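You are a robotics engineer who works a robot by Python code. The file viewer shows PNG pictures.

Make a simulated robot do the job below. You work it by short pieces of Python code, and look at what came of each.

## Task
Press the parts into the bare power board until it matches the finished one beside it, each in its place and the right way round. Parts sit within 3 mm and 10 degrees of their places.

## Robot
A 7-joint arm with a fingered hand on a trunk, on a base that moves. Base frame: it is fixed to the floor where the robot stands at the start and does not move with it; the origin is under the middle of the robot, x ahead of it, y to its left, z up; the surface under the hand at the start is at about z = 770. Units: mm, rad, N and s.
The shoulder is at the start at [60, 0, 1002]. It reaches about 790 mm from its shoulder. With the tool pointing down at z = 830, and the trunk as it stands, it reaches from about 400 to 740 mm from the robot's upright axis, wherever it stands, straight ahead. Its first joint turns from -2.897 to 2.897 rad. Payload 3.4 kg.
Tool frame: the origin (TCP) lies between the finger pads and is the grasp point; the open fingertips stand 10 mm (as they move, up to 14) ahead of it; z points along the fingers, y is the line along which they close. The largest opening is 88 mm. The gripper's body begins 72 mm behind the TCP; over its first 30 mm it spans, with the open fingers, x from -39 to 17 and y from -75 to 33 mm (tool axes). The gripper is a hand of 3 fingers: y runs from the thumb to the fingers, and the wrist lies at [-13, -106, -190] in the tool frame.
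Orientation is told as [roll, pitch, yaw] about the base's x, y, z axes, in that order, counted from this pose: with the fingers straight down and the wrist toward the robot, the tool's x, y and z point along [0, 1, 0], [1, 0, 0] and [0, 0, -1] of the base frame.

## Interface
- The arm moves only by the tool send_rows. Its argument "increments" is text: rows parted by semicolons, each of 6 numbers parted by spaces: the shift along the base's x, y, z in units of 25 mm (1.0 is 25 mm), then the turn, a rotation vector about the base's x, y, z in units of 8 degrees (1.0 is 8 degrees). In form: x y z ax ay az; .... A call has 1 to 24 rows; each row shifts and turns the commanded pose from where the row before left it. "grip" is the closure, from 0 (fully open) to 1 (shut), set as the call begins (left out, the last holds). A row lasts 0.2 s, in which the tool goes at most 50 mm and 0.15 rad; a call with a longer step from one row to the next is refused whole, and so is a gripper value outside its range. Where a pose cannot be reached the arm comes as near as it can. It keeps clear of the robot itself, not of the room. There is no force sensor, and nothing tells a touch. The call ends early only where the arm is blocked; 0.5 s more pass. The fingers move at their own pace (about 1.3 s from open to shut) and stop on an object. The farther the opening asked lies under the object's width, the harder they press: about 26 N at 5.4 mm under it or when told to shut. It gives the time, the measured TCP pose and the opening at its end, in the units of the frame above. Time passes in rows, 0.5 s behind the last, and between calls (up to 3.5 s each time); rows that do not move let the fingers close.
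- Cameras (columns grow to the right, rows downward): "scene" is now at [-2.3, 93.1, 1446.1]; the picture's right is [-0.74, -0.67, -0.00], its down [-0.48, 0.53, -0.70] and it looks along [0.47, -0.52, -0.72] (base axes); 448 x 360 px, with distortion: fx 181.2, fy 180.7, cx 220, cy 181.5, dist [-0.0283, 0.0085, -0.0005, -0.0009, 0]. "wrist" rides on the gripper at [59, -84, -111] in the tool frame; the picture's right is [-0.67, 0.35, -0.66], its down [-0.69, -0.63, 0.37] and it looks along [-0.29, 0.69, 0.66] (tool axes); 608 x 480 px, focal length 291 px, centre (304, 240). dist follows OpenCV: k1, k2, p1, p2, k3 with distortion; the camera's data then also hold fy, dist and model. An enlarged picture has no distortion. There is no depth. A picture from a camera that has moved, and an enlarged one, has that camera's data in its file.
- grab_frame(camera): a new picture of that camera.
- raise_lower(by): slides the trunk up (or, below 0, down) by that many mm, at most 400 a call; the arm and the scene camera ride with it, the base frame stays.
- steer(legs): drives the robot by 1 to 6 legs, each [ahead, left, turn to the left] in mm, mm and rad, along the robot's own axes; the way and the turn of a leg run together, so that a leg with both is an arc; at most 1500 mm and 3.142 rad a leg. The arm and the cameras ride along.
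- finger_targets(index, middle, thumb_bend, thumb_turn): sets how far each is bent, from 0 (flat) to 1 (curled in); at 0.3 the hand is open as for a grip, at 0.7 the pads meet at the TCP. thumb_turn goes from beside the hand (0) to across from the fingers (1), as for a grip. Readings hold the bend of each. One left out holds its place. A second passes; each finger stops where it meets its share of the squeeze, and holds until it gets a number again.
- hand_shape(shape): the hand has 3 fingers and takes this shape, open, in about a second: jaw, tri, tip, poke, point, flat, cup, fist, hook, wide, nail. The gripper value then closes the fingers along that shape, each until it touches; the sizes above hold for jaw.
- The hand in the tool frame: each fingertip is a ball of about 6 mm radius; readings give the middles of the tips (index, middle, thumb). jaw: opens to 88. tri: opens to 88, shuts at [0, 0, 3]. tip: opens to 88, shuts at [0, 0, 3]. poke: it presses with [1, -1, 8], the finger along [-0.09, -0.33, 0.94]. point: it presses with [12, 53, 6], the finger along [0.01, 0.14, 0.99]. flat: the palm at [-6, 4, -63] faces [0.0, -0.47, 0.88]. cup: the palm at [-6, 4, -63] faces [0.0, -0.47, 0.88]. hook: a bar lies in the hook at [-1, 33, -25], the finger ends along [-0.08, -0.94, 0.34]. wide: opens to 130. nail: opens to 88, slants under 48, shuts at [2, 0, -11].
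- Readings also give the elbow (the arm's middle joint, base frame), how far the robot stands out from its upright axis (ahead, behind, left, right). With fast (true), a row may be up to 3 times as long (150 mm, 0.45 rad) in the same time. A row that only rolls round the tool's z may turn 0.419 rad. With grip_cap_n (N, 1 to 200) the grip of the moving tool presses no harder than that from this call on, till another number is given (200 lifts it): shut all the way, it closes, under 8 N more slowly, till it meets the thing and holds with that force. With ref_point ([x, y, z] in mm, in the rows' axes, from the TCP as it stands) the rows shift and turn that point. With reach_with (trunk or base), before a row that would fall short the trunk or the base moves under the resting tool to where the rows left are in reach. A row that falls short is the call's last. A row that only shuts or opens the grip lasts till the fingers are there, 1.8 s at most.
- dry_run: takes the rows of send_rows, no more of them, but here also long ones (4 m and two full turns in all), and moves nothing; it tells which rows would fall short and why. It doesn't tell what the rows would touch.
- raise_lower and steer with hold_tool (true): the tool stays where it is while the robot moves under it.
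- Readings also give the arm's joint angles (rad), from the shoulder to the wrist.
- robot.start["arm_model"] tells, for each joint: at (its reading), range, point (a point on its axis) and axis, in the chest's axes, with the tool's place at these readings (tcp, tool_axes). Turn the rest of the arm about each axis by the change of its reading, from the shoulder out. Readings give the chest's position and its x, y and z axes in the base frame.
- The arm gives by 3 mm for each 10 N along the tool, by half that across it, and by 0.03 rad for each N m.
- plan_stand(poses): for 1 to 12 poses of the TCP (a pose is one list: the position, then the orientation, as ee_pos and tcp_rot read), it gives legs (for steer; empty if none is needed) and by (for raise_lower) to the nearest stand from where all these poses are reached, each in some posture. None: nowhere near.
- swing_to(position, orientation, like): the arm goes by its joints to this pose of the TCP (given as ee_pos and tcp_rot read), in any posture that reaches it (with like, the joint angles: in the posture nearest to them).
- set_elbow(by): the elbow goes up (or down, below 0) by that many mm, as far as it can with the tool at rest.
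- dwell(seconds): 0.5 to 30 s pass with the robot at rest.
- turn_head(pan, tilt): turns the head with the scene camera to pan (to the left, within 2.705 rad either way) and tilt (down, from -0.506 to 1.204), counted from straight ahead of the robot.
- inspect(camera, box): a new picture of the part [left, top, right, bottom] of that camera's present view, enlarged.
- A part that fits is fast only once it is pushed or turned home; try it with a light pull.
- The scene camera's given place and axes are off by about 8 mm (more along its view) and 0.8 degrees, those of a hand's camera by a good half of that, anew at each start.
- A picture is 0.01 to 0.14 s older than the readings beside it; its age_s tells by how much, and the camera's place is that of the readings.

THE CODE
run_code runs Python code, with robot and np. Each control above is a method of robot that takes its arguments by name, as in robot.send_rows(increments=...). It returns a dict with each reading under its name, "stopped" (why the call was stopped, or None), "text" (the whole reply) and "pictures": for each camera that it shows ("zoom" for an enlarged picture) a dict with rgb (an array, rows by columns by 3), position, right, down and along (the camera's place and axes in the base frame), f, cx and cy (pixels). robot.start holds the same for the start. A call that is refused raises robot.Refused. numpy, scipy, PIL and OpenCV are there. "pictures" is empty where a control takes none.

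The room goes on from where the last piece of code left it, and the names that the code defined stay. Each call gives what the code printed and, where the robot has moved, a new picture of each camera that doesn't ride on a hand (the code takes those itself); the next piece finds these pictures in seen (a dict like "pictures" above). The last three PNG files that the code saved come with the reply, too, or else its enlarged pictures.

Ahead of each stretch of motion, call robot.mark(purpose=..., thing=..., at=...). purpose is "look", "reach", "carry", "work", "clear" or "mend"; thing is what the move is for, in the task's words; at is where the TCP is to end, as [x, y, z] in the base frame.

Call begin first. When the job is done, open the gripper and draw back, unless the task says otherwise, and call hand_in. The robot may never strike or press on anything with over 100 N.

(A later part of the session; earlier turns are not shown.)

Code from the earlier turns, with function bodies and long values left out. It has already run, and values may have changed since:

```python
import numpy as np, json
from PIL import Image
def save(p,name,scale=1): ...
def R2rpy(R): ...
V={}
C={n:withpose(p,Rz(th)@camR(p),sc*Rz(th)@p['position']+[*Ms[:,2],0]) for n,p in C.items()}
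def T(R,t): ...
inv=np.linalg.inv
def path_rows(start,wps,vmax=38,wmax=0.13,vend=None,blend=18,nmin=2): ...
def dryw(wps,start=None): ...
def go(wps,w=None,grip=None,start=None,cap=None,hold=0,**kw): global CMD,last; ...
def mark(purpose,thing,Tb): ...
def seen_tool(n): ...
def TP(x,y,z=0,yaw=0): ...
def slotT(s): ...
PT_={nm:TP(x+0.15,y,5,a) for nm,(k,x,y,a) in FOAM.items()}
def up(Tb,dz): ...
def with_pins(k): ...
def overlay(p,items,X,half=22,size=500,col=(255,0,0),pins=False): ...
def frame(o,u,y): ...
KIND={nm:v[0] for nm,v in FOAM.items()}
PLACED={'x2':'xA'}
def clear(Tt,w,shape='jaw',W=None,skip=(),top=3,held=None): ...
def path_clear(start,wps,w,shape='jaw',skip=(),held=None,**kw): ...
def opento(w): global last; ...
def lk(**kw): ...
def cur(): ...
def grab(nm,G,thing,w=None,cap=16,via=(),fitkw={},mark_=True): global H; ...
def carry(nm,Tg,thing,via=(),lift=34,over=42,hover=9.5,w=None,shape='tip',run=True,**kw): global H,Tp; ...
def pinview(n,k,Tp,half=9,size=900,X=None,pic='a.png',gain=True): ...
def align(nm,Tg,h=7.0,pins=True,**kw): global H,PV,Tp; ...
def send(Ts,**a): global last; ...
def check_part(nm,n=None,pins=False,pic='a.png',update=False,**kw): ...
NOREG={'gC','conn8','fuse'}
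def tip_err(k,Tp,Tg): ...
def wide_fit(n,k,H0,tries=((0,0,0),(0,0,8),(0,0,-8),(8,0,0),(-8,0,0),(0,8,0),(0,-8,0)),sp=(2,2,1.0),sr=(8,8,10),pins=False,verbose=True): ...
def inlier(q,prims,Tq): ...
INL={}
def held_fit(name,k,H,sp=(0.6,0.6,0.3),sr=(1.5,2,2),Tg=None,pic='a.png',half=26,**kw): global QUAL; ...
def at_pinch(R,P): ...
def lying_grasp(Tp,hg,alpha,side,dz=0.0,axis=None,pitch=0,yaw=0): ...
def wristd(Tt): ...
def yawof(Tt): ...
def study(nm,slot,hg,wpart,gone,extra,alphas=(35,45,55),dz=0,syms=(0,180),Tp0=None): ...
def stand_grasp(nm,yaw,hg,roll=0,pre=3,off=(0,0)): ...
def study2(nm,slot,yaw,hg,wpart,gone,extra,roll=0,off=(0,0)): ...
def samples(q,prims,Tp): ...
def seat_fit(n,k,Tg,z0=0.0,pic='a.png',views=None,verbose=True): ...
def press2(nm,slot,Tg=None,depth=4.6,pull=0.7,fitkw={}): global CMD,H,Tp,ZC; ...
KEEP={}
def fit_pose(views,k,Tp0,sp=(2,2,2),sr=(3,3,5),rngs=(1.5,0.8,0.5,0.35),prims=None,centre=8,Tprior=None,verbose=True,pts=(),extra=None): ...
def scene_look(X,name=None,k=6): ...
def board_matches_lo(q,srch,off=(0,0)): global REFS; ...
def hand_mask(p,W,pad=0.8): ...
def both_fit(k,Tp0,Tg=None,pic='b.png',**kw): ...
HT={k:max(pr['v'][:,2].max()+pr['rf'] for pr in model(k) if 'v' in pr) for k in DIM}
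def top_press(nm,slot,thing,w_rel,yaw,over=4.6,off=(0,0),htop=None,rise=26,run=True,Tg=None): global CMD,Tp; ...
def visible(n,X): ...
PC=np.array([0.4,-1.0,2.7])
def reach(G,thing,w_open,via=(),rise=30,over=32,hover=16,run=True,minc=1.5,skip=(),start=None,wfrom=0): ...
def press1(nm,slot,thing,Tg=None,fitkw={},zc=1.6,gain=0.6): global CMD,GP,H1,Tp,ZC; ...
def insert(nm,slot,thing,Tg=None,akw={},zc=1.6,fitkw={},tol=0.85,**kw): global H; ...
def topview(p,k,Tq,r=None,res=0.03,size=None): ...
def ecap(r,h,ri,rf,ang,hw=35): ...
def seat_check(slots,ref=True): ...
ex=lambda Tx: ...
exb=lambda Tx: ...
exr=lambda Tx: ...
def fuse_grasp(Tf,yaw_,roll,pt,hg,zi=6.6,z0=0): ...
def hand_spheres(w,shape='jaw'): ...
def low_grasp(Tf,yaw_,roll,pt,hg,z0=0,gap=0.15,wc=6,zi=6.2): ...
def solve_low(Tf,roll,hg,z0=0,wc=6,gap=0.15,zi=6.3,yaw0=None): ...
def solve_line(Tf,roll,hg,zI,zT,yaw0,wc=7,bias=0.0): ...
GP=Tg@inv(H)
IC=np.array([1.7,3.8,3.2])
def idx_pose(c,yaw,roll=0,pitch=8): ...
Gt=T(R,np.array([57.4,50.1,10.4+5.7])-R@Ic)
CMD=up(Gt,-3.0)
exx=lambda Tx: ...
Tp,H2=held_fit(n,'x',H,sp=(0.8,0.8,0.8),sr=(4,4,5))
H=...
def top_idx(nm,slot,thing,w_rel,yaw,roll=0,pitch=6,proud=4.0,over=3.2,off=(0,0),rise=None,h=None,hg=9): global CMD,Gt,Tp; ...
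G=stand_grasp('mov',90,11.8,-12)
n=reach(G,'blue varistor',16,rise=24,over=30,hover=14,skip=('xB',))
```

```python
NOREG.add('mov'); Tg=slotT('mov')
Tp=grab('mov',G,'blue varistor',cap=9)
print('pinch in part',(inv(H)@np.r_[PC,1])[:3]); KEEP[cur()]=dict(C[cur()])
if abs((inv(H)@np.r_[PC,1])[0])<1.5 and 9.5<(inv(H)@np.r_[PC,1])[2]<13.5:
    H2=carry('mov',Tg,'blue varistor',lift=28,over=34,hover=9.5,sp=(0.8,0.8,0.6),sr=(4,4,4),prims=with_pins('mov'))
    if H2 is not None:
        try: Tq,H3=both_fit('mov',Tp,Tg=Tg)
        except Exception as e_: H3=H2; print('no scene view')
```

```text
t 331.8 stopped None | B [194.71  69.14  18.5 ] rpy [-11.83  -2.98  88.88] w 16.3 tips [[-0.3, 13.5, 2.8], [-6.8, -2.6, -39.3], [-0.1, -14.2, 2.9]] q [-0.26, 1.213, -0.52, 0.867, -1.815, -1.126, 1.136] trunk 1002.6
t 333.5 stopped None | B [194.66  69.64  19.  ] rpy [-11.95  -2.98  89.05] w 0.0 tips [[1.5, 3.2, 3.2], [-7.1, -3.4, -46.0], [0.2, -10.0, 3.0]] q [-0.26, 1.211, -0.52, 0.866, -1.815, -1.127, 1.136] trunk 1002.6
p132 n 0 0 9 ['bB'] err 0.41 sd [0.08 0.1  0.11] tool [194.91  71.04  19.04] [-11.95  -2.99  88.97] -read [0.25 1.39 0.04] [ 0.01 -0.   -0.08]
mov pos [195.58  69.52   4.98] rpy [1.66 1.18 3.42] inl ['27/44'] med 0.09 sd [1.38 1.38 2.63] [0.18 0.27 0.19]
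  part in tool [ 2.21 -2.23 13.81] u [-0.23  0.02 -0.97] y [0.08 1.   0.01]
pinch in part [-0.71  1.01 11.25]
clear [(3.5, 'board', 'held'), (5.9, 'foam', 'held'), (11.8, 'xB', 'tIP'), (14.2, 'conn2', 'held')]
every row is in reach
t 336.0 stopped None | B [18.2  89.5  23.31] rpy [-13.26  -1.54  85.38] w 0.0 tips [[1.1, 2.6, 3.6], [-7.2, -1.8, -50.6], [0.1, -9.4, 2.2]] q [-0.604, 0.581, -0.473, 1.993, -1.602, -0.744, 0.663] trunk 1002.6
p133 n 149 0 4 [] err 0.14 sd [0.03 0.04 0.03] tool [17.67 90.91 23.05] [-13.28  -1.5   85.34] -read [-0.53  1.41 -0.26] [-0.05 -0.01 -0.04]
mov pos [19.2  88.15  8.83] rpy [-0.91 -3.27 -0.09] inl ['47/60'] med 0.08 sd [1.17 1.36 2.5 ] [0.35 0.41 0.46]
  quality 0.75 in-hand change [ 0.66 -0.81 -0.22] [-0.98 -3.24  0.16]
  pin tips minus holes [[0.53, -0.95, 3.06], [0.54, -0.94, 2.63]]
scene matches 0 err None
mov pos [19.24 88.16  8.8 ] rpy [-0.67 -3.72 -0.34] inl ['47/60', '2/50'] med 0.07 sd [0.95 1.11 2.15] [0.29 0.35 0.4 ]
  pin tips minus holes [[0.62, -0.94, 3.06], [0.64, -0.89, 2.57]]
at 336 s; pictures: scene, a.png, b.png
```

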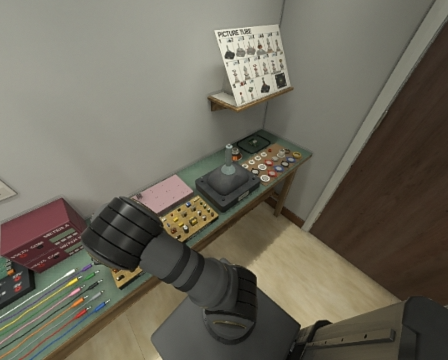

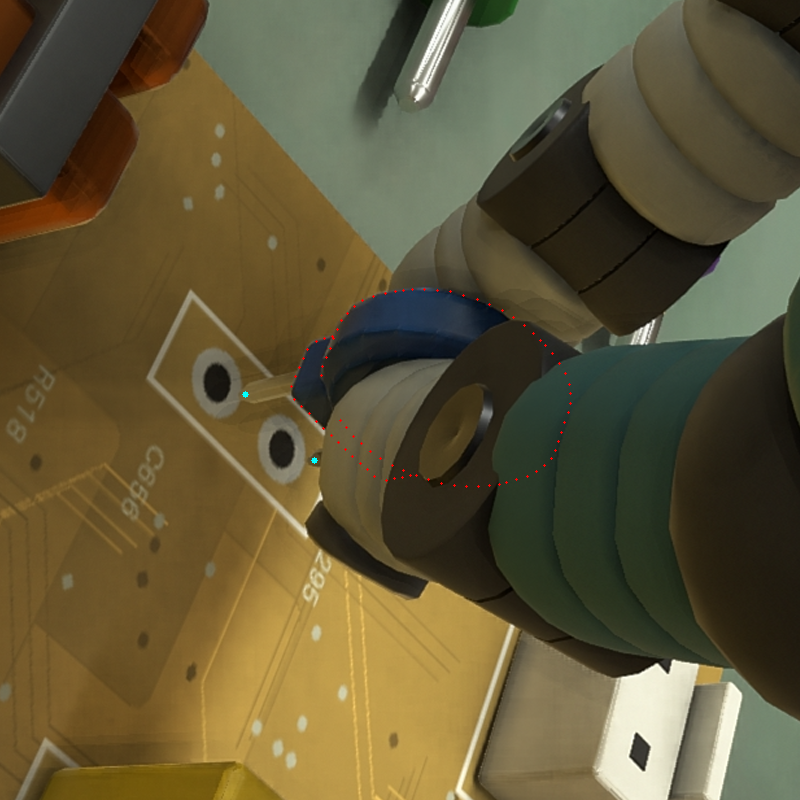

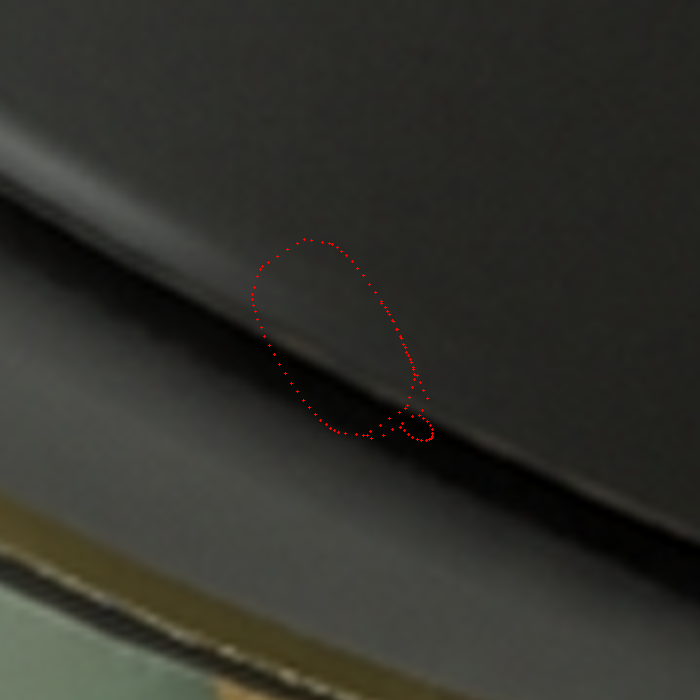

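```python
H=H2; print(clear(up(Tg,-1.5)@inv(H),4,'tip',skip=('mov',)))
n=cur(); INL['mov']=0.75
for i in range(3):
    H=align('mov',Tg,h=7.2,prims=with_pins('mov'),sr=(0.8,1.5,1))
    if tip_err('mov',Tp,Tg)<0.8 and QUAL>0.8: break
else: raise SystemExit
ok=press1('mov','mov','blue varistor',zc=1.5,gain=0.7,fitkw=dict(prims=with_pins('mov'))); print(ok,(seen_tool(cur())-CMD)[:3,3])
pinview(cur(),'mov',Tp,X=(Tp@[0,0,3,1])[:3],half=16,pic='b.png')
```

```text
[(0.9, 'board', 'nail'), (4.2, 'xB', 'tprox'), (17.9, 'choke', 'tIP')]
t 337.1 stopped None | B [17.59 90.43 21.41] rpy [-10.06  -2.    85.32] w 3.6 tips [[2.7, 5.8, 3.8], [-7.2, -1.8, -50.6], [2.5, -7.4, 1.5]] q [-0.588, 0.611, -0.478, 1.948, -1.658, -0.798, 0.75] trunk 1002.6
p134 n 151 0 4 [] err 0.15 sd [0.03 0.05 0.03] tool [18.29 91.1  22.  ] [-10.    -1.97  85.24] -read [0.7  0.66 0.59] [-0.03  0.06 -0.08]
mov pos [19.04 88.55  7.69] rpy [-0.16 -0.09 -0.14] inl ['8/26'] med 0.06 sd [0.76 1.29 0.99] [0.25 0.22 0.18]
p134 inl 0.58 pos [17.69 89.13  7.47] rpy [ 0.81 -3.95 -4.55] change [-1.32  0.61 -0.21] [ 0.84 -3.94 -4.41]
  took the wide fit
  quality 0.58 in-hand change [-1.32  0.61 -0.21] [ 0.84 -3.94 -4.41]
  pin tips minus holes [[-0.91, -0.11, 1.75], [-0.87, 0.48, 1.23]]
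t 338.2 stopped None | B [20.25 90.94 20.61] rpy [-6.05 -1.43 89.79] w 3.5 tips [[3.2, 4.9, 2.7], [-7.2, -1.8, -50.6], [3.1, -8.5, 1.9]] q [-0.565, 0.675, -0.49, 1.838, -1.782, -0.916, 0.845] trunk 1002.6
p135 n 148 0 2 [] err 0.14 sd [0.04 0.05 0.04] tool [20.35 91.66 20.8 ] [-6.05 -1.4  89.77] -read [0.1  0.72 0.19] [-0.03 -0.01 -0.02]
mov pos [19.11 89.46  6.36] rpy [ 0.38 -0.28  0.04] inl ['17/53'] med 0.09 sd [0.71 1.04 0.98] [0.16 0.18 0.18]
p135 inl 0.85 pos [18.49 90.89  7.04] rpy [-4.92  6.37  1.52] change [-0.43  1.38  0.68] [-5.26  6.32  1.65]
  took the wide fit
  quality 0.83 in-hand change [-0.43  1.38  0.68] [-5.26  6.32  1.65]
  pin tips minus holes [[-1.19, 1.46, 0.68], [-1.14, 1.26, 1.52]]
t 339.5 stopped None | B [19.3  87.81 21.81] rpy [-12.12  -6.18  88.42] w 3.5 tips [[3.2, 4.9, 2.7], [-7.2, -1.8, -50.6], [3.1, -8.5, 1.9]] q [-0.518, 0.62, -0.445, 1.967, -1.583, -0.869, 0.588] trunk 1002.6
p136 n 133 0 4 [] err 0.14 sd [0.03 0.04 0.03] tool [19.16 88.51 21.87] [-12.09  -6.26  88.38] -read [-0.14  0.69  0.06] [ 0.08  0.03 -0.03]
mov pos [18.76 88.88  7.97] rpy [-0.28  0.26  0.08] inl ['48/60'] med 0.03 sd [0.63 0.8  0.91] [0.13 0.18 0.15]
  quality 0.77 in-hand change [ 0.   -0.04 -0.01] [-0.05  0.05  0.09]
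  pin tips minus holes [[-0.26, -0.14, 1.96], [-0.26, -0.15, 1.99]]
t 340.5 stopped None | B [20.5  87.95 17.21] rpy [-12.52  -6.64  88.42] w 3.5 tips [[3.2, 4.9, 2.7], [-7.2, -1.8, -50.6], [3.1, -8.5, 1.9]] q [-0.508, 0.634, -0.436, 1.967, -1.555, -0.873, 0.555] trunk 1002.7
p137 n 124 0 4 [] err 0.10 sd [0.03 0.04 0.04] tool [19.65 88.68 17.31] [-12.49  -6.69  88.43] -read [-0.85  0.73  0.1 ] [0.05 0.03 0.01]
mov pos [19.65 89.15  3.77] rpy [ 0.69 -0.97 -0.48] inl ['39/56'] med 0.04 sd [0.96 1.1  1.55] [0.23 0.32 0.3 ]
  quality 0.68 in-hand change [ 0.3  -0.01  0.35] [ 0.55 -0.82 -0.56]
  pin tips minus holes [[0.75, 0.19, -2.17], [0.75, 0.25, -2.29]]
True [0.37 0.14 1.91]
at 341 s; pictures: scene, a.png, b.png
```

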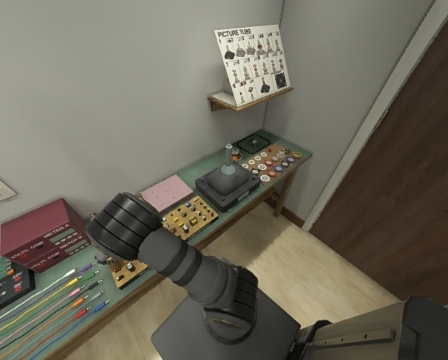

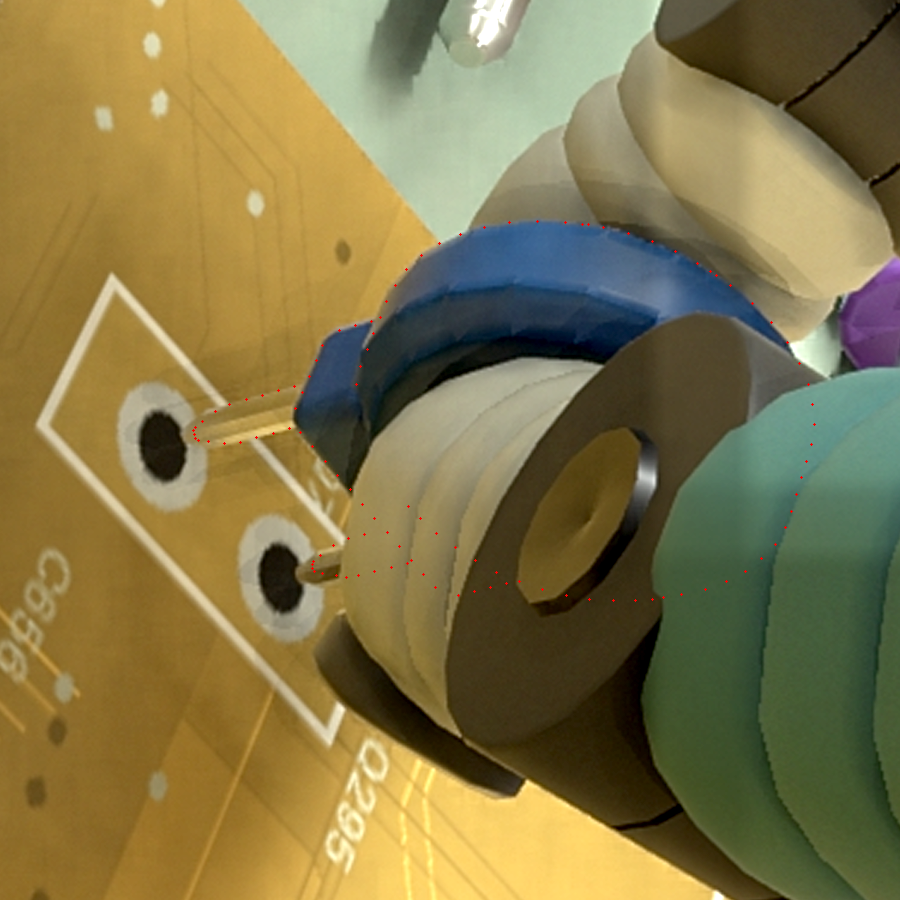

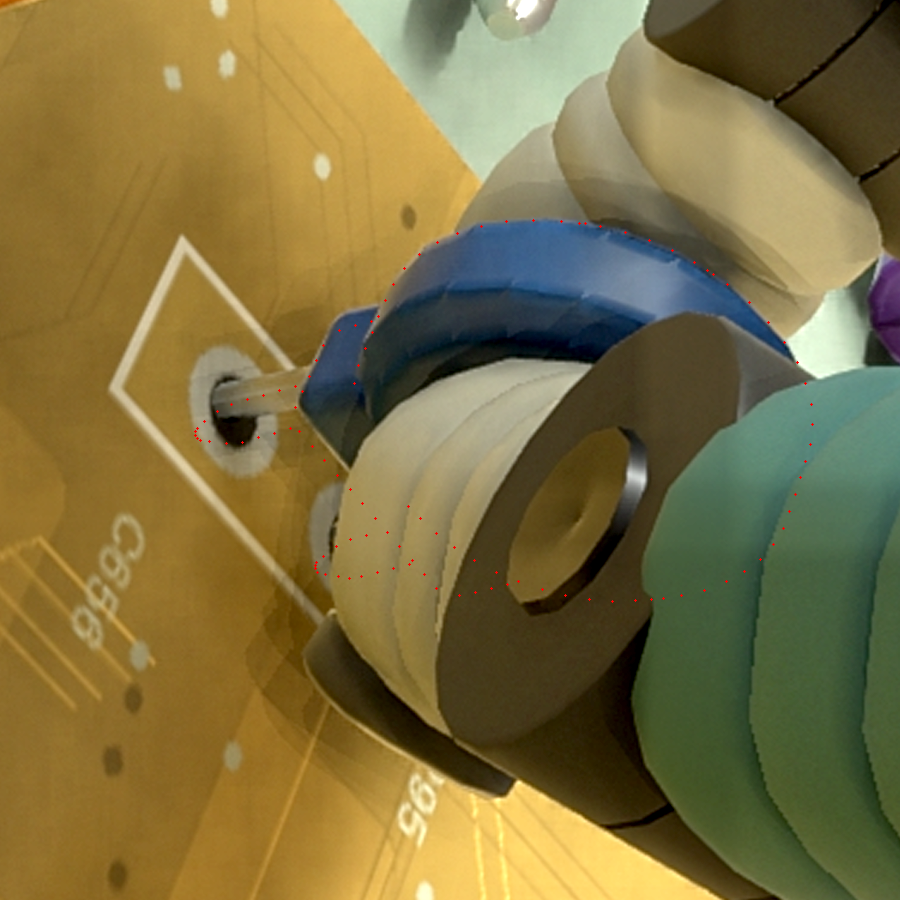

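```python
print(clear(up(GP,-1),4,'tip',skip=('mov',)))
ok=press2('mov','mov',depth=4.4,pull=0.3); print(ok)
Tq=fit_pose([C[cur()+'z']],'mov',Tg,sp=(0.25,0.25,2),sr=(3,3,3),rngs=(1.2,0.7,0.4),centre=0); pinview(cur(),'mov',Tg,X=(Tg@[0,0,5,1])[:3],half=16,pic='b.png')
```

```text
[(0.0, 'board', 'nail'), (0.1, 'xB', 'tprox'), (19.4, 'xA', 'tprox')]
t 342.2 stopped None | B [20.19 88.02 14.41] rpy [-12.52  -6.59  88.36] w 2.9 tips [[2.9, 5.4, 4.0], [-7.2, -1.8, -50.6], [1.8, -6.5, 2.6]] q [-0.504, 0.644, -0.431, 1.965, -1.55, -0.871, 0.548] trunk 1002.5
p138 n 124 0 4 [] err 0.11 sd [0.03 0.04 0.03] tool [19.79 88.59 13.41] [-12.42  -6.62  88.41] -read [-0.4   0.58 -1.  ] [0.04 0.1  0.06]
SEAT mov [-0.05  0.03 -0.53] [-0.05 -0.13 -0.8 ] quality 0.77
hand below command 0.78
True
mov pos [18.91 89.08 -0.08] rpy [ 2.03 -1.06 -1.04] inl ['35/43'] med 0.05 sd [1.33 1.42 1.97] [0.18 0.21 0.32]
at 342 s; pictures: scene, a.png, b.png
```

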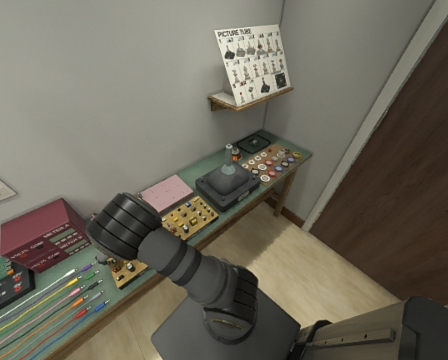

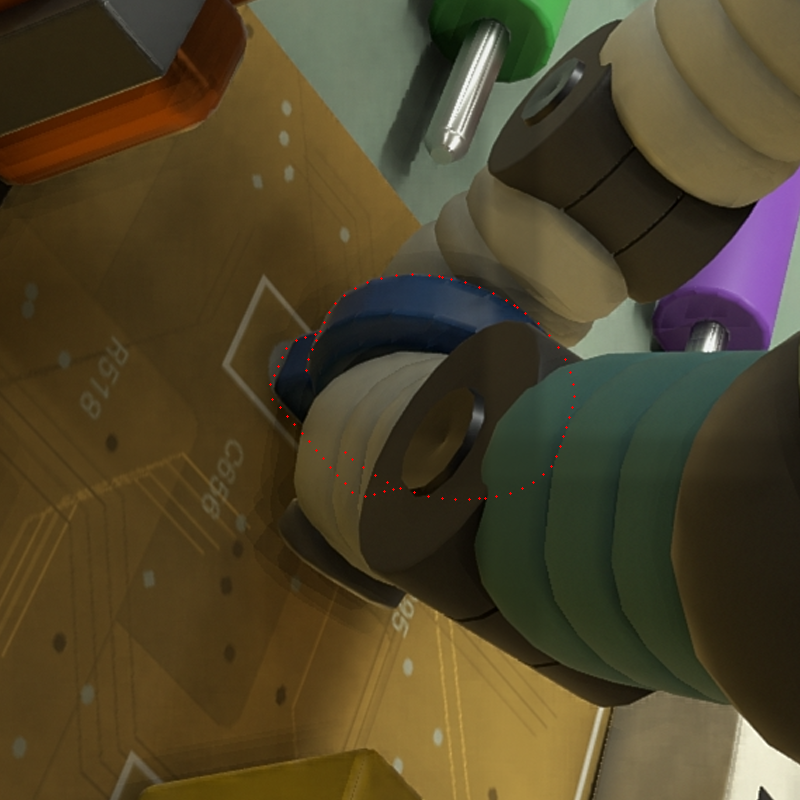

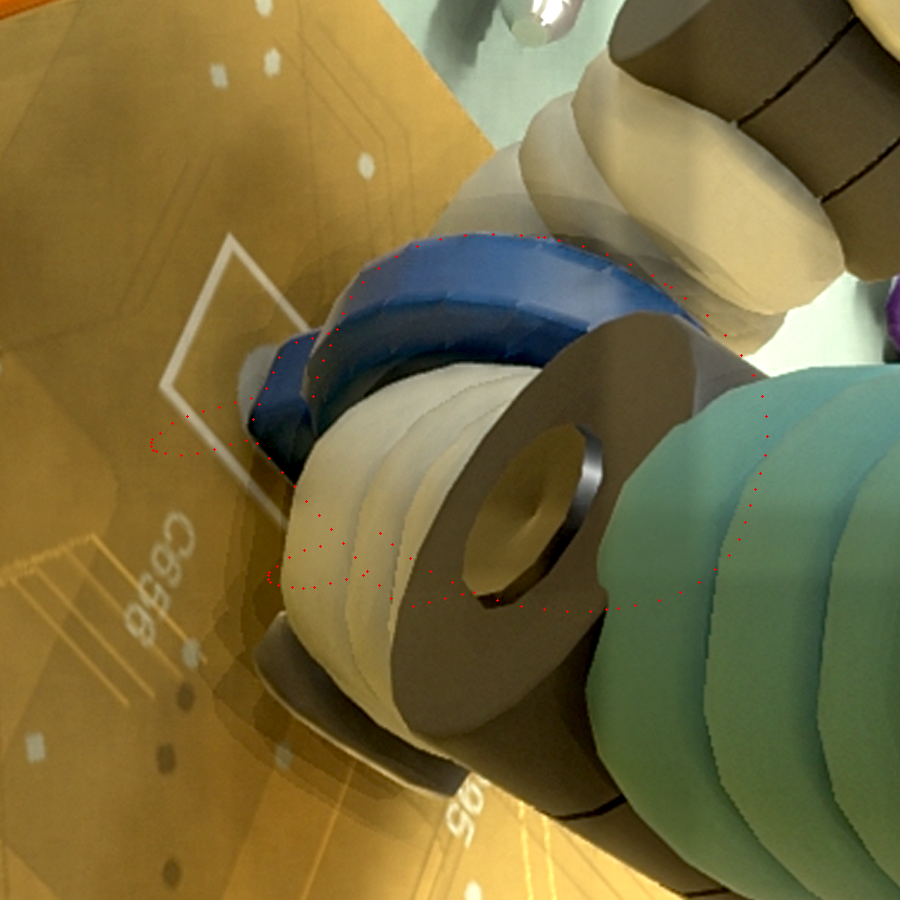

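```python
exB=lambda Tx: np.array([((Tx@[0,0,1,1])[2]-13)/0.1,((Tx@[0,0,15,1])[2]-13)/0.1])
vs=[KEEP['p131'],KEEP['p132'],KEEP['p83']]; print([k for k in KEEP])
Tb=fit_pose(vs[:2]+[C['w1b']] if False else vs,'b',PT_['bB'],sp=(1,1,1),sr=(3,3,15),rngs=(1.2,0.8,0.5,0.35),prims=with_pins('b'),extra=exB,centre=12); print(Tb)
ims=[overlay(p,[('b',Tb)],(Tb@[0,0,8,1])[:3],half=22,size=500,pins=True)['rgb'] for p in vs]
Image.fromarray((np.clip(np.hstack(ims)/200.,0,1)**0.8*255).astype(np.uint8)).save('a.png')
u=Tb[:3,2]; yb=np.degrees(np.arctan2(u[0],-u[1])); print(yb)
for roll in (-25,-35,-42):
    G=solve_line(Tb,roll,12,5+7.2,5+9.6,yb,wc=13); print(roll,wristd(G),clear(G,26,'tip',skip=('bB',),top=4),dryw([up(G,40),G],start=seen_tool(cur())))
study('bB','b1',19,16,(),(),alphas=(45,55),dz=0.3,syms=(0,),Tp0=TP(150,-40,0,-100)@T(np.eye(3),[-Tb[0,3],-Tb[1,3],0])@Tb)
```

```text
['p37', 'p73', 'p83', 'p89', 'p131', 'p132']
b pos [260.83  77.    13.12] rpy [ 92.92  74.77 103.99] inl ['31/38', '31/33', '108/167'] med 0.07 sd [0.75 0.45 1.74] [0.08 0.11 0.16]
[[ -0.06  -0.18   0.98 260.83]
 [  0.25   0.95   0.19  77.  ]
 [ -0.96   0.26  -0.01  13.12]
 [  0.     0.     0.     1.  ]]
101.16832217457676
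yaw 103.9 pitch 2.7 [[3.9, 11.3, 12.0], [-4.7, -11.1, 12.0]] [array([270.3,  91.1,  12.2]), array([274.9,  67.6,  14.6])]
-25 608 [(0.6, 'foam', 'nail'), (13.7, 'meters', 'mcurl'), (27.1, 'wall', 'nail'), (35.6, 'bench', 'nail')] would fall short: row 1, 2 (row 1: the arm is stretched; short by 36.0 mm and 0.052 rad; no clear posture reaches the last pose from here; it does with the base 100.0 mm ahead and 0.0 to the left; with reach_with the robot looks for a place from which the rows are in reach)
yaw 105.3 pitch 3.4 [[3.9, 11.3, 12.0], [-4.7, -11.1, 12.0]] [array([270.3,  91.1,  12.2]), array([274.9,  67.6,  14.6])]
-35 580 [(0.9, 'foam', 'nail'), (15.1, 'meters', 'mcurl'), (26.1, 'wall', 'nail'), (35.9, 'bench', 'nail')] would fall short: row 1, 2 (row 1: the arm is stretched; short by 4.0 mm and 0.0 rad; no clear posture reaches the last pose from here; it does with the base 100.0 mm ahead and 0.0 to the left; it does with the tool turned by [0.052, -0.524, 0.017] rad about the base axes; with reach_with the robot looks for a place from which the rows are in reach)
yaw 106.4 pitch 4.1 [[3.9, 11.3, 12.0], [-4.7, -11.1, 12.0]] [array([270.3,  91.1,  12.2]), array([274.9,  67.6,  14.6])]
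-42 563 [(1.6, 'foam', 'itip'), (16.1, 'meters', 'mcurl'), (25.6, 'wall', 'nail'), (36.3, 'bench', 'nail')] every row is in reach
bB up 45 pick yaw 1 reach 439 [(-0.5, 'foam', 'nail'), (34.5, 'bench', 'nail'), (42.7, 'board', 'tprox')]
      place 0 yaw 75 reach 213 [(-1.6, 'trafo', 'imid'), (7.0, 'gB', 'tIP'), (10.7, 'board', 'nail')]
bB up 55 pick yaw 1 reach 450 [(0.1, 'foam', 'nail'), (33.4, 'F_hs1', 'wrist'), (35.1, 'bench', 'nail')]
      place 0 yaw 75 reach 232 [(1.3, 'trafo', 'imid'), (7.4, 'gB', 'tIP'), (10.2, 'board', 'nail')]
bB down 45 pick yaw -179 reach 638 [(-0.8, 'wall', 'wrist'), (-0.2, 'foam', 'nail'), (34.8, 'bench', 'nail')]
      place 0 yaw -105 reach 337 [(-4.1, 'bA', 'mcurl'), (-3.2, 'trafo', 'tprox'), (5.7, 'gB', 'imid')]
bB down 55 pick yaw -179 reach 644 [(-1.2, 'wall', 'wrist'), (0.4, 'foam', 'nail'), (35.4, 'bench', 'nail')]
      place 0 yaw -105 reach 344 [(-0.3, 'trafo', 'tprox'), (0.6, 'bA', 'mcurl'), (6.2, 'gB', 'imid')]
at 342 s; pictures: scene, a.png
```

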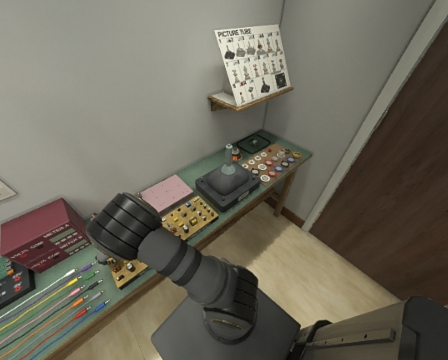

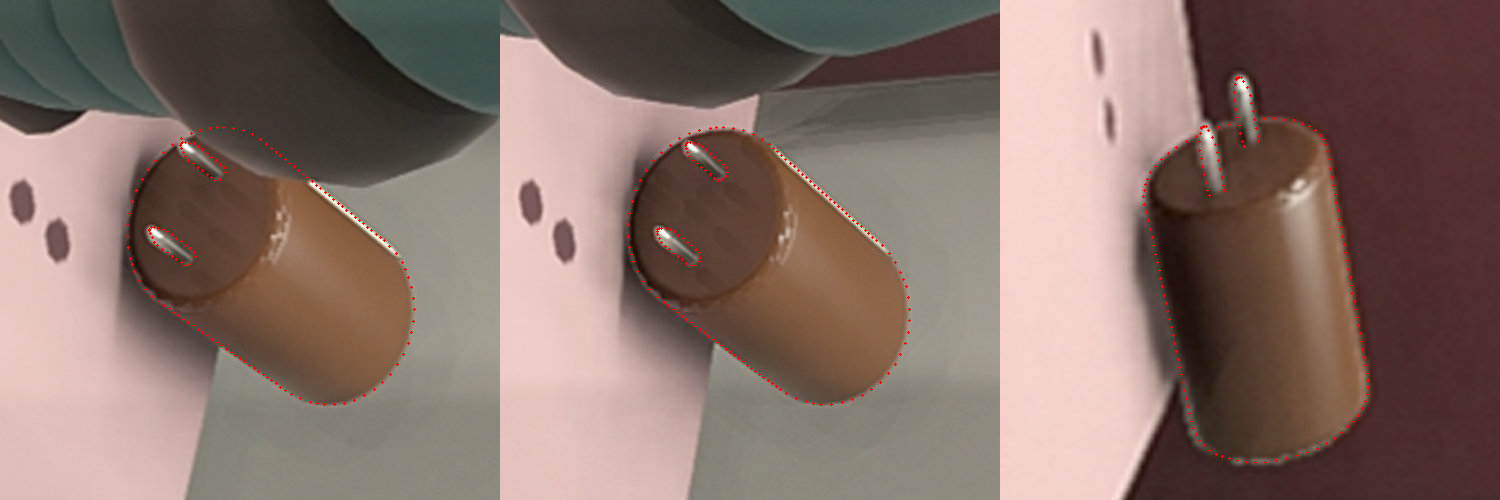

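```python
PT_['bB']=Tb; G=solve_line(Tb,-42,11,5+9.6,5+9.3,yb,wc=13); print(wristd(G),clear(G,27,'tip',skip=('bB',),top=4))
print(clear(seen_tool(cur()),10,'tip',skip=('mov','board')))
S_=CMD; wps=[up(S_,30),up(G,34),up(G,12)]; pc=path_clear(up(S_,6),wps,27,'tip',skip=('mov',),blend=14); dr=dryw(wps+[G],start=S_); print(pc,dr)
```

```text
yaw 100.5 pitch -4.5 [[1.6, 12.0, 11.0], [-4.4, -11.3, 11.0]] [array([269.3,  90.9,  14.6]), array([274. ,  67.3,  14.3])]
565 [(-0.2, 'foam', 'nail'), (19.8, 'meters', 'imid'), (26.6, 'wall', 'nail'), (34.8, 'bench', 'nail')]
[(-0.5, 'xB', 'tIP'), (19.5, 'xA', 'tprox'), (21.1, 'choke', 'tIP')]
[(2.0, 'xB', 'tdist'), (8.3, 'bB', 'tdist'), (9.8, 'board', 'nail'), (11.8, 'foam', 'nail')] every row is in reach
at 342 s; pictures: scene
```

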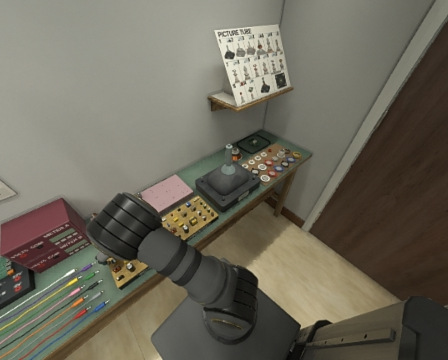

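```python
G=solve_line(Tb,-42,11,5+8.7,5+9.6,yb,wc=13); wps=[up(S_,30),up(G,34),up(G,11)]
mark('clear','blue varistor',wps[0]); opento(10); mark('reach','brown capacitor',G)
Ts=path_rows(S_,wps,blend=14); j=next(i for i,t in enumerate(Ts) if t[2,3]-S_[2,3]>20); print(j,len(Ts))
send(Ts[:j+1]); send(Ts[j:],grip=1-27/88); n=lk(); S_=seen_tool(n)
Tq=fit_pose([C[n+'z']],'b',Tb,sp=(0.7,0.7,0.7),sr=(2,2,5),rngs=(1.0,0.6,0.35),prims=with_pins('b'),extra=exB,centre=12)
save(overlay(C[n],[('b',Tq)],(Tq@[0,0,10,1])[:3],half=40,size=800,pins=True),'a.png'); print(S_[:3,3]-G[:3,3])
```

```text
yaw 103.1 pitch -0.7 [[2.5, 11.8, 11.0], [-4.7, -11.2, 11.0]] [array([269.3,  90.9,  13.7]), array([274. ,  67.4,  14.6])]
t 343.9 stopped None | B [19.22 88.61 15.11] rpy [-12.52  -6.59  88.36] w 12.7 tips [[0.9, 11.0, 2.8], [-7.2, -2.9, -39.9], [0.0, -11.2, 2.6]] q [-0.504, 0.642, -0.431, 1.967, -1.548, -0.871, 0.546] trunk 1002.6
2 11
t 345.0 stopped None | B [35.14 87.43 44.52] rpy [-14.3   -6.36  89.16] w 12.8 tips [[0.9, 11.0, 2.8], [-7.2, -2.9, -39.9], [0.0, -11.2, 2.6]] q [-0.513, 0.588, -0.461, 1.923, -1.637, -0.876, 0.63] trunk 1002.6
t 347.0 stopped None | B [269.51  80.41  29.24] rpy [-42.08  -0.73 103.83] w 27.8 tips [[-0.8, 19.3, 3.8], [-7.2, -2.9, -39.9], [0.1, -19.9, 2.3]] q [-0.166, 1.361, -0.466, 0.632, -1.609, -0.984, 0.56] trunk 1002.2
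p139 n 0 0 7 ['bB'] err 0.42 sd [0.07 0.06 0.09] tool [270.5   80.05  28.09] [-42.08  -0.67 103.85] -read [ 0.99 -0.37 -1.15] [-0.06 -0.01  0.02]
b pos [260.76  76.98  13.03] rpy [ 91.5   74.73 102.09] inl ['145/154'] med 0.04 sd [0.42 0.42 1.28] [0.09 0.11 0.18]
[ 0.33  0.78 11.49]
at 347 s; pictures: scene, a.png
```

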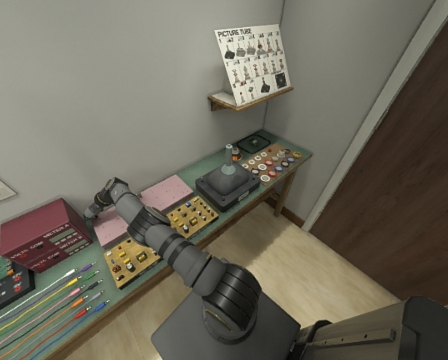

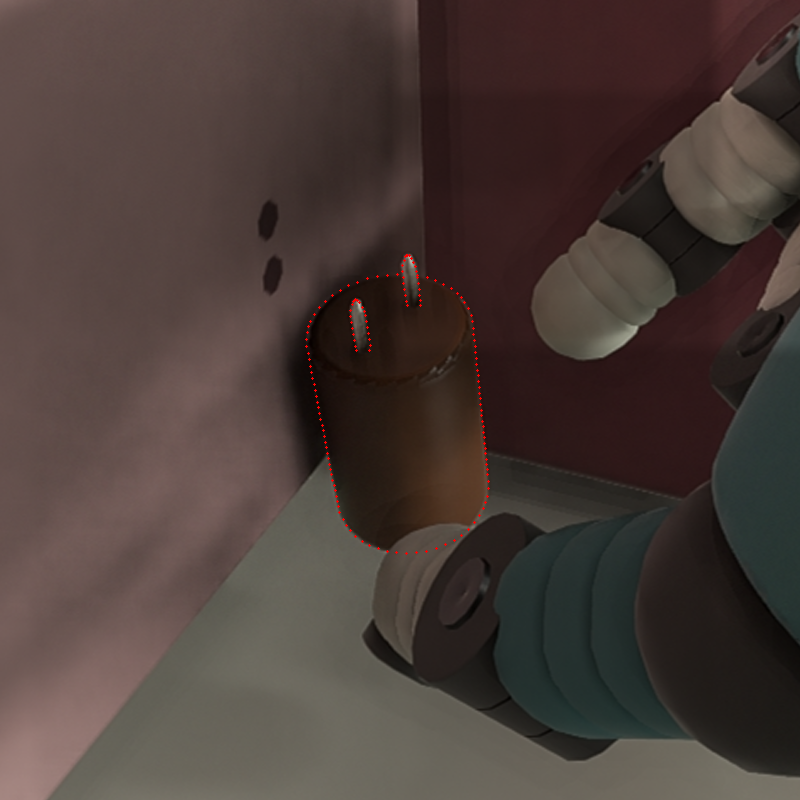

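```python
PT_['bB']=Tq; Tb=Tq; NOREG.add('bB'); G=solve_line(Tb,-42,11.5,5+8.5,5+9.4,yb,wc=13)
Tp=grab('bB',G,'brown capacitor',cap=8,fitkw=dict(sp=(0.6,1.0,0.6),sr=(3,3,15),prims=with_pins('b'),centre=12,extra=lambda Tx:exB(Tx)*0.4))
n=cur(); S_=seen_tool(n); tp=V[n]['tips']@S_[:3,:3].T+S_[:3,3]; print('tips',tp[[0,2]],'in part',(np.c_[tp,np.ones(3)]@inv(Tp).T)[[0,2],:3],S_[:3,3]-G[:3,3]); print(Tp)
pinview(n,'b',Tp,X=(Tp@[0,0,6,1])[:3],half=20)
psi=30; ud=np.array([np.sin(np.radians(psi)),-np.cos(np.radians(psi)),0]); ed=np.array([np.cos(np.radians(psi)),np.sin(np.radians(psi)),0])
for a in (15,10,5,0):
    Td=frame(np.array([150,10,13.2])-12*ud,ud,ed*np.cos(np.radians(a))+[0,0,np.sin(np.radians(a))]); Gd=Td@inv(H)
    print(a,np.degrees(R2rpy(Gd[:3,:3])),wristd(Gd),clear(Gd,13,'tip',skip=('bB',),top=2),clear(Gd,24,'tip',skip=('bB',),top=2))
```

```text
yaw 102.6 pitch -0.7 [[2.6, 11.7, 11.5], [-4.6, -11.2, 11.5]] [array([269.8,  90.9,  13.5]), array([274.3,  67.3,  14.4])]
t 348.0 stopped None | B [271.07  78.28  15.24] rpy [-42.2   -0.5  103.03] w 27.8 tips [[-0.8, 19.3, 3.8], [-7.2, -2.9, -39.9], [0.1, -19.9, 2.3]] q [-0.166, 1.382, -0.459, 0.634, -1.597, -0.96, 0.546] trunk 1002.2
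t 349.8 stopped None | B [271.08  78.18  15.24] rpy [-42.2   -0.5  103.03] w 12.2 tips [[0.4, 10.5, 2.8], [-7.5, -2.7, -46.1], [0.2, -12.3, 2.3]] q [-0.166, 1.382, -0.459, 0.632, -1.597, -0.96, 0.546] trunk 1002.2
p140 n 0 0 7 [] err 0.30 sd [0.06 0.06 0.08] tool [270.99  79.09  15.4 ] [-42.13  -0.56 102.99] -read [-0.09  0.91  0.16] [ 0.04  0.07 -0.04]
b pos [260.65  76.73  12.83] rpy [88.92 76.58 99.28] inl ['86/123'] med 0.11 sd [1.02 0.8  1.46] [0.2  0.32 0.32]
  part in tool [ 9.59 -0.   -5.22] u [-0.74 -0.05  0.67] y [-0.18  0.97 -0.14]
tips [[270.16  89.7   13.15]
 [275.11  67.44  13.44]] in part [[  2.3   10.82  11.69]
 [ -3.25 -11.29  12.56]] [ 0.39 -0.17 -1.  ]
[[ -0.04  -0.18   0.98 260.65]
 [  0.23   0.96   0.18  76.73]
 [ -0.97   0.23   0.    12.83]
 [  0.     0.     0.     1.  ]]
15 [-41.96  -2.15  32.66] 412 [(-0.7, 'foam', 'nail'), (21.7, 'xB', 'cam')] [(-0.9, 'foam', 'nail'), (21.7, 'xB', 'cam')]
10 [-41.72   2.84  32.66] 424 [(0.7, 'foam', 'nail'), (29.4, 'xB', 'cam')] [(1.0, 'foam', 'nail'), (29.4, 'xB', 'cam')]
5 [-41.49   7.84  32.68] 437 [(0.7, 'foam', 'itip'), (35.7, 'bench', 'itip')] [(-0.0, 'foam', 'itip'), (35.0, 'bench', 'itip')]
0 [-41.25  12.83  32.73] 451 [(-0.4, 'foam', 'itip'), (34.6, 'bench', 'itip')] [(-1.6, 'foam', 'itip'), (33.4, 'bench', 'itip')]
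at 350 s; pictures: scene, b.png, a.png
```

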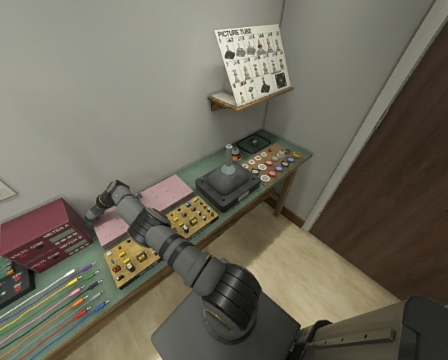

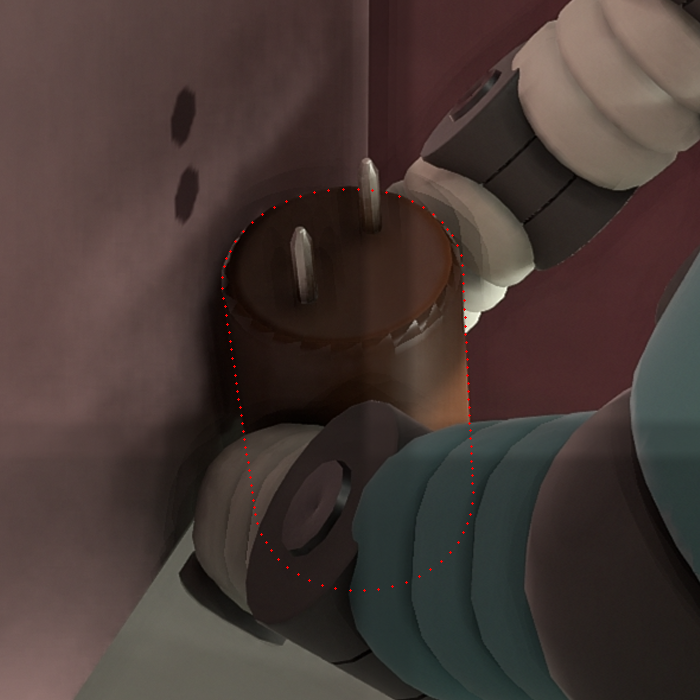

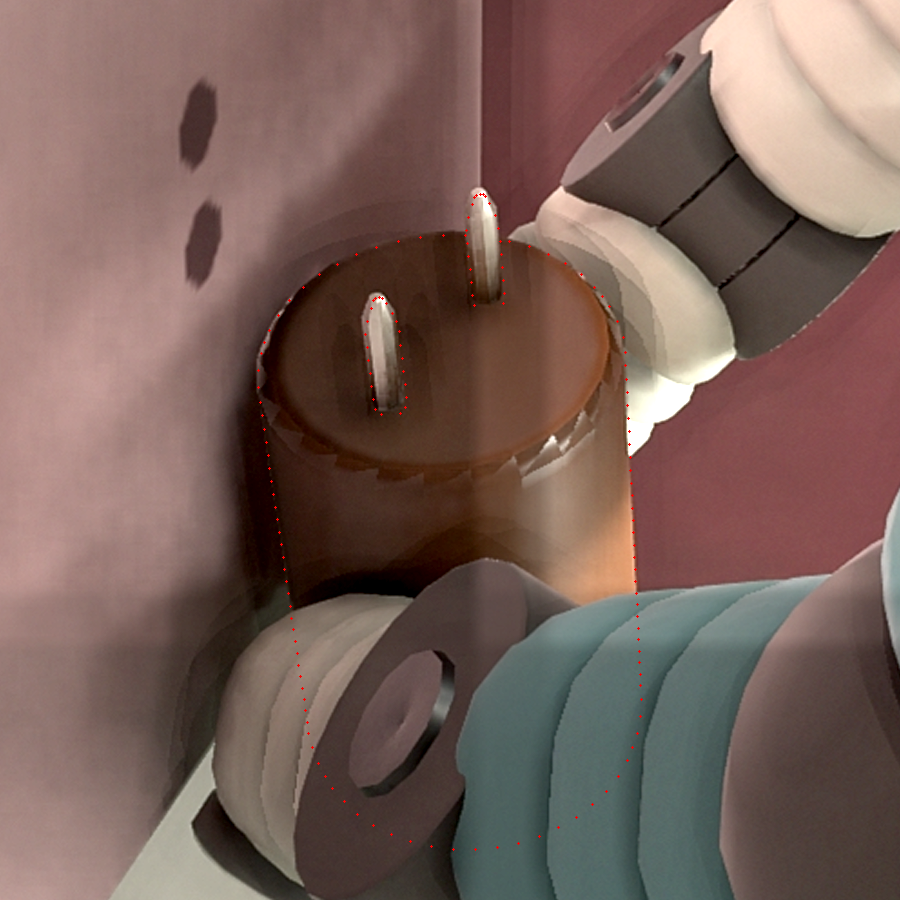

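```python
a=7; Td=frame(np.array([150,10,13.0])-12*ud,ud,ed*np.cos(np.radians(a))+[0,0,np.sin(np.radians(a))]); Gd=Td@inv(H)
wps=[up(S_,20),up(Gd,22),up(Gd,2.0)]; pc=path_clear(up(S_,4),wps,13,'tip',skip=('bB',),held=('b',H),blend=12,vmax=32); dr=dryw(wps,start=S_); print(pc,dr)
if pc[0][0]>1.2 and 'every row' in dr:
    mark('carry','brown capacitor',Gd); go(wps,start=S_,blend=12,vmax=32); n=lk(); S_=seen_tool(n)
    Tp,H2=held_fit(n,'b',H,sp=(0.5,0.5,0.5),sr=(3,3,5),prims=with_pins('b'),centre=12); print(Tp,[(Tp@[0,0,z,1])[2].round(2) for z in (0,25)])
```

```text
[(2.0, 'foam', 'held'), (18.3, 'meters', 'mcurl'), (25.5, 'wall', 'held'), (35.9, 'xB', 'cam')] every row is in reach
t 352.9 stopped None | B [149.05  11.32  18.98] rpy [-41.39   6.05  32.61] w 12.1 tips [[0.4, 10.5, 2.8], [-6.5, -3.0, -47.9], [0.2, -12.3, 2.3]] q [-0.929, 0.949, -0.766, 1.688, -0.539, 0.094, 0.389] trunk 1002.2
p141 n 27 0 17 [] err 0.28 sd [0.02 0.02 0.03] tool [148.86  11.85  18.28] [-41.42   6.1   32.63] -read [-0.19  0.53 -0.7 ] [-0.05  0.03  0.02]
b pos [143.03  20.57  15.78] rpy [89.07 82.75 28.89] inl ['92/122'] med 0.04 sd [0.89 0.74 1.15] [0.22 0.31 0.32]
  quality 0.75 in-hand change [0.1  0.05 0.15] [ 0.09 -0.29  0.52]
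[[  0.11   0.86   0.5  143.03]
 [  0.06   0.49  -0.87  20.57]
 [ -0.99   0.13   0.    15.78]
 [  0.     0.     0.     1.  ]] [np.float64(15.78), np.float64(15.83)]
at 353 s; pictures: scene, a.png
```

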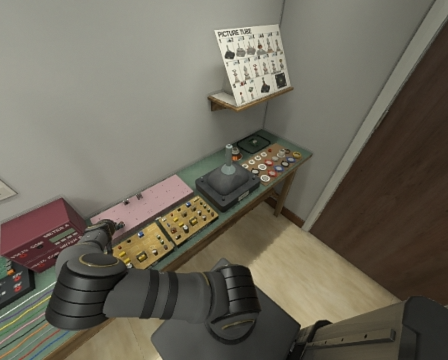

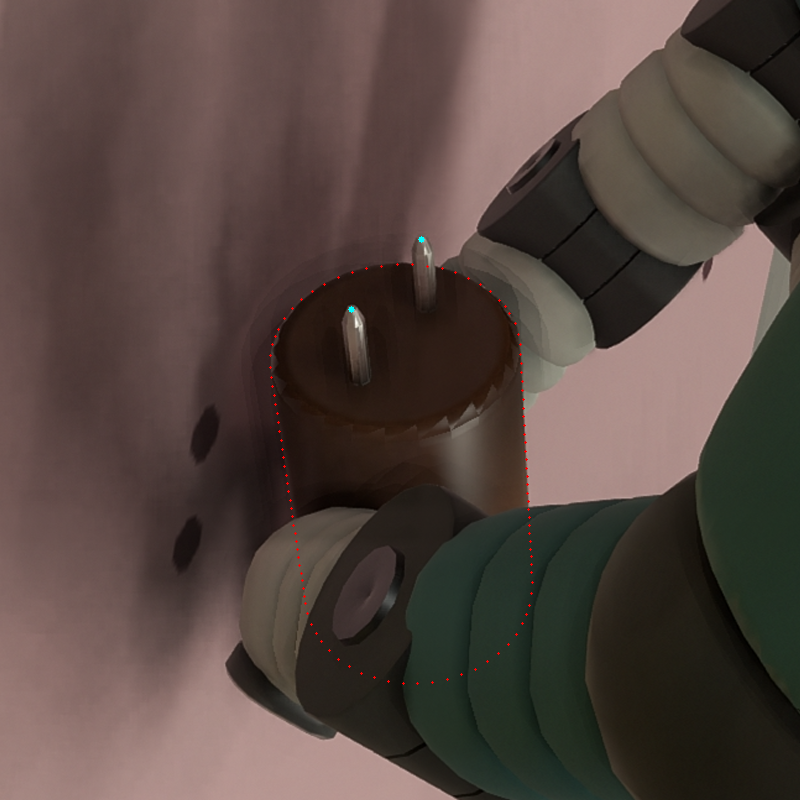

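```python
H=H2; dn=up(S_,-2.8); go([dn],start=S_,nmin=3); mark('clear','brown capacitor',dn); opento(27)
Tb=up(Tp,-2.8); PT_['bB']=Tb
G=solve_line(Tb,56,19.5,5+8.2,5+8.8,30,wc=13); P=slotT('b1')@inv(Tb)@G
print(clear(G,27,'tip',skip=('bB',)),wristd(G),'place',np.degrees(R2rpy(P[:3,:3])),wristd(P),clear(up(P,3.5),13,'tip',skip=('bB',),top=4),clear(up(P,3.5),21,'tip',skip=('bB',),top=2))
wps=[up(dn,7),up(G,8),up(G,2.5)]; pc=path_clear(up(dn,2),wps,27,'tip',blend=4,vmax=24,wmax=0.13); dr=dryw(wps,start=dn); print(pc,dr)
if pc[0][0]>1.5 and 'every row' in dr:
    mark('reach','brown capacitor',G); go(wps,start=dn,blend=4,vmax=24,wmax=0.13); n=lk(); S_=seen_tool(n)
    Tq=fit_pose([C[n+'z']],'b',Tb,sp=(0.6,1.5,1),sr=(3,4,15),rngs=(1.5,1.0,0.6,0.35),prims=with_pins('b'),extra=exB,centre=12); print(Tq)
    pinview(n,'b',Tq,X=(Tq@[0,0,8,1])[:3],half=24)
```

```text
t 353.7 stopped None | B [150.03  12.43  16.28] rpy [-41.39   6.17  32.67] w 12.1 tips [[0.4, 10.5, 2.8], [-6.5, -3.0, -47.9], [0.2, -12.3, 2.3]] q [-0.925, 0.958, -0.764, 1.681, -0.536, 0.091, 0.391] trunk 1002.2
t 355.4 stopped None | B [148.13  10.6   16.98] rpy [-41.67   5.94  32.55] w 28.0 tips [[0.1, 18.8, 4.1], [-7.9, -3.1, -39.7], [0.0, -21.4, 2.4]] q [-0.935, 0.962, -0.777, 1.689, -0.534, 0.087, 0.398] trunk 1000.8
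yaw 27.7 pitch -1.0 [[1.3, 11.9, 19.5], [-2.3, -11.8, 19.5]] [array([163.2,   9.6,  13.2]), array([142.3,  -2.3,  13.8])]
[(0.2, 'foam', 'nail'), (35.2, 'bench', 'nail'), (35.8, 'hsA', 'palm')] 525 place [-33.91  -2.97  83.31] 250 [(2.7, 'trafo', 'imid'), (10.1, 'gB', 'tprox'), (13.5, 'board', 'nail'), (17.7, 'gA', 'tIP')] [(2.2, 'trafo', 'imid'), (8.5, 'gB', 'tIP')]
[(2.7, 'foam', 'nail'), (4.7, 'bB', 'tdist'), (36.7, 'hsA', 'palm'), (37.7, 'bench', 'nail')] every row is in reach
t 359.3 stopped None | B [154.71  -0.11  16.39] rpy [55.9  -0.31 26.59] w 27.6 tips [[0.1, 18.8, 4.1], [-7.9, -3.1, -39.7], [0.0, -21.4, 2.4]] q [0.764, 1.517, 1.052, 1.072, 0.058, 0.855, -0.565] trunk 1001.0
p142 n 88 0 8 [] err 0.13 sd [0.05 0.04 0.07] tool [155.58  -0.04  16.31] [55.9  -0.27 26.64] -read [ 0.88  0.07 -0.08] [-0.02  0.03  0.04]
b pos [141.31  18.49  12.95] rpy [89.13 74.9  33.4 ] inl ['154/168'] med 0.04 sd [0.27 0.37 2.13] [0.09 0.06 0.06]
[[  0.22   0.8    0.56 141.31]
 [  0.14   0.54  -0.83  18.49]
 [ -0.97   0.26   0.    12.95]
 [  0.     0.     0.     1.  ]]
at 359 s; pictures: scene, a.png
```

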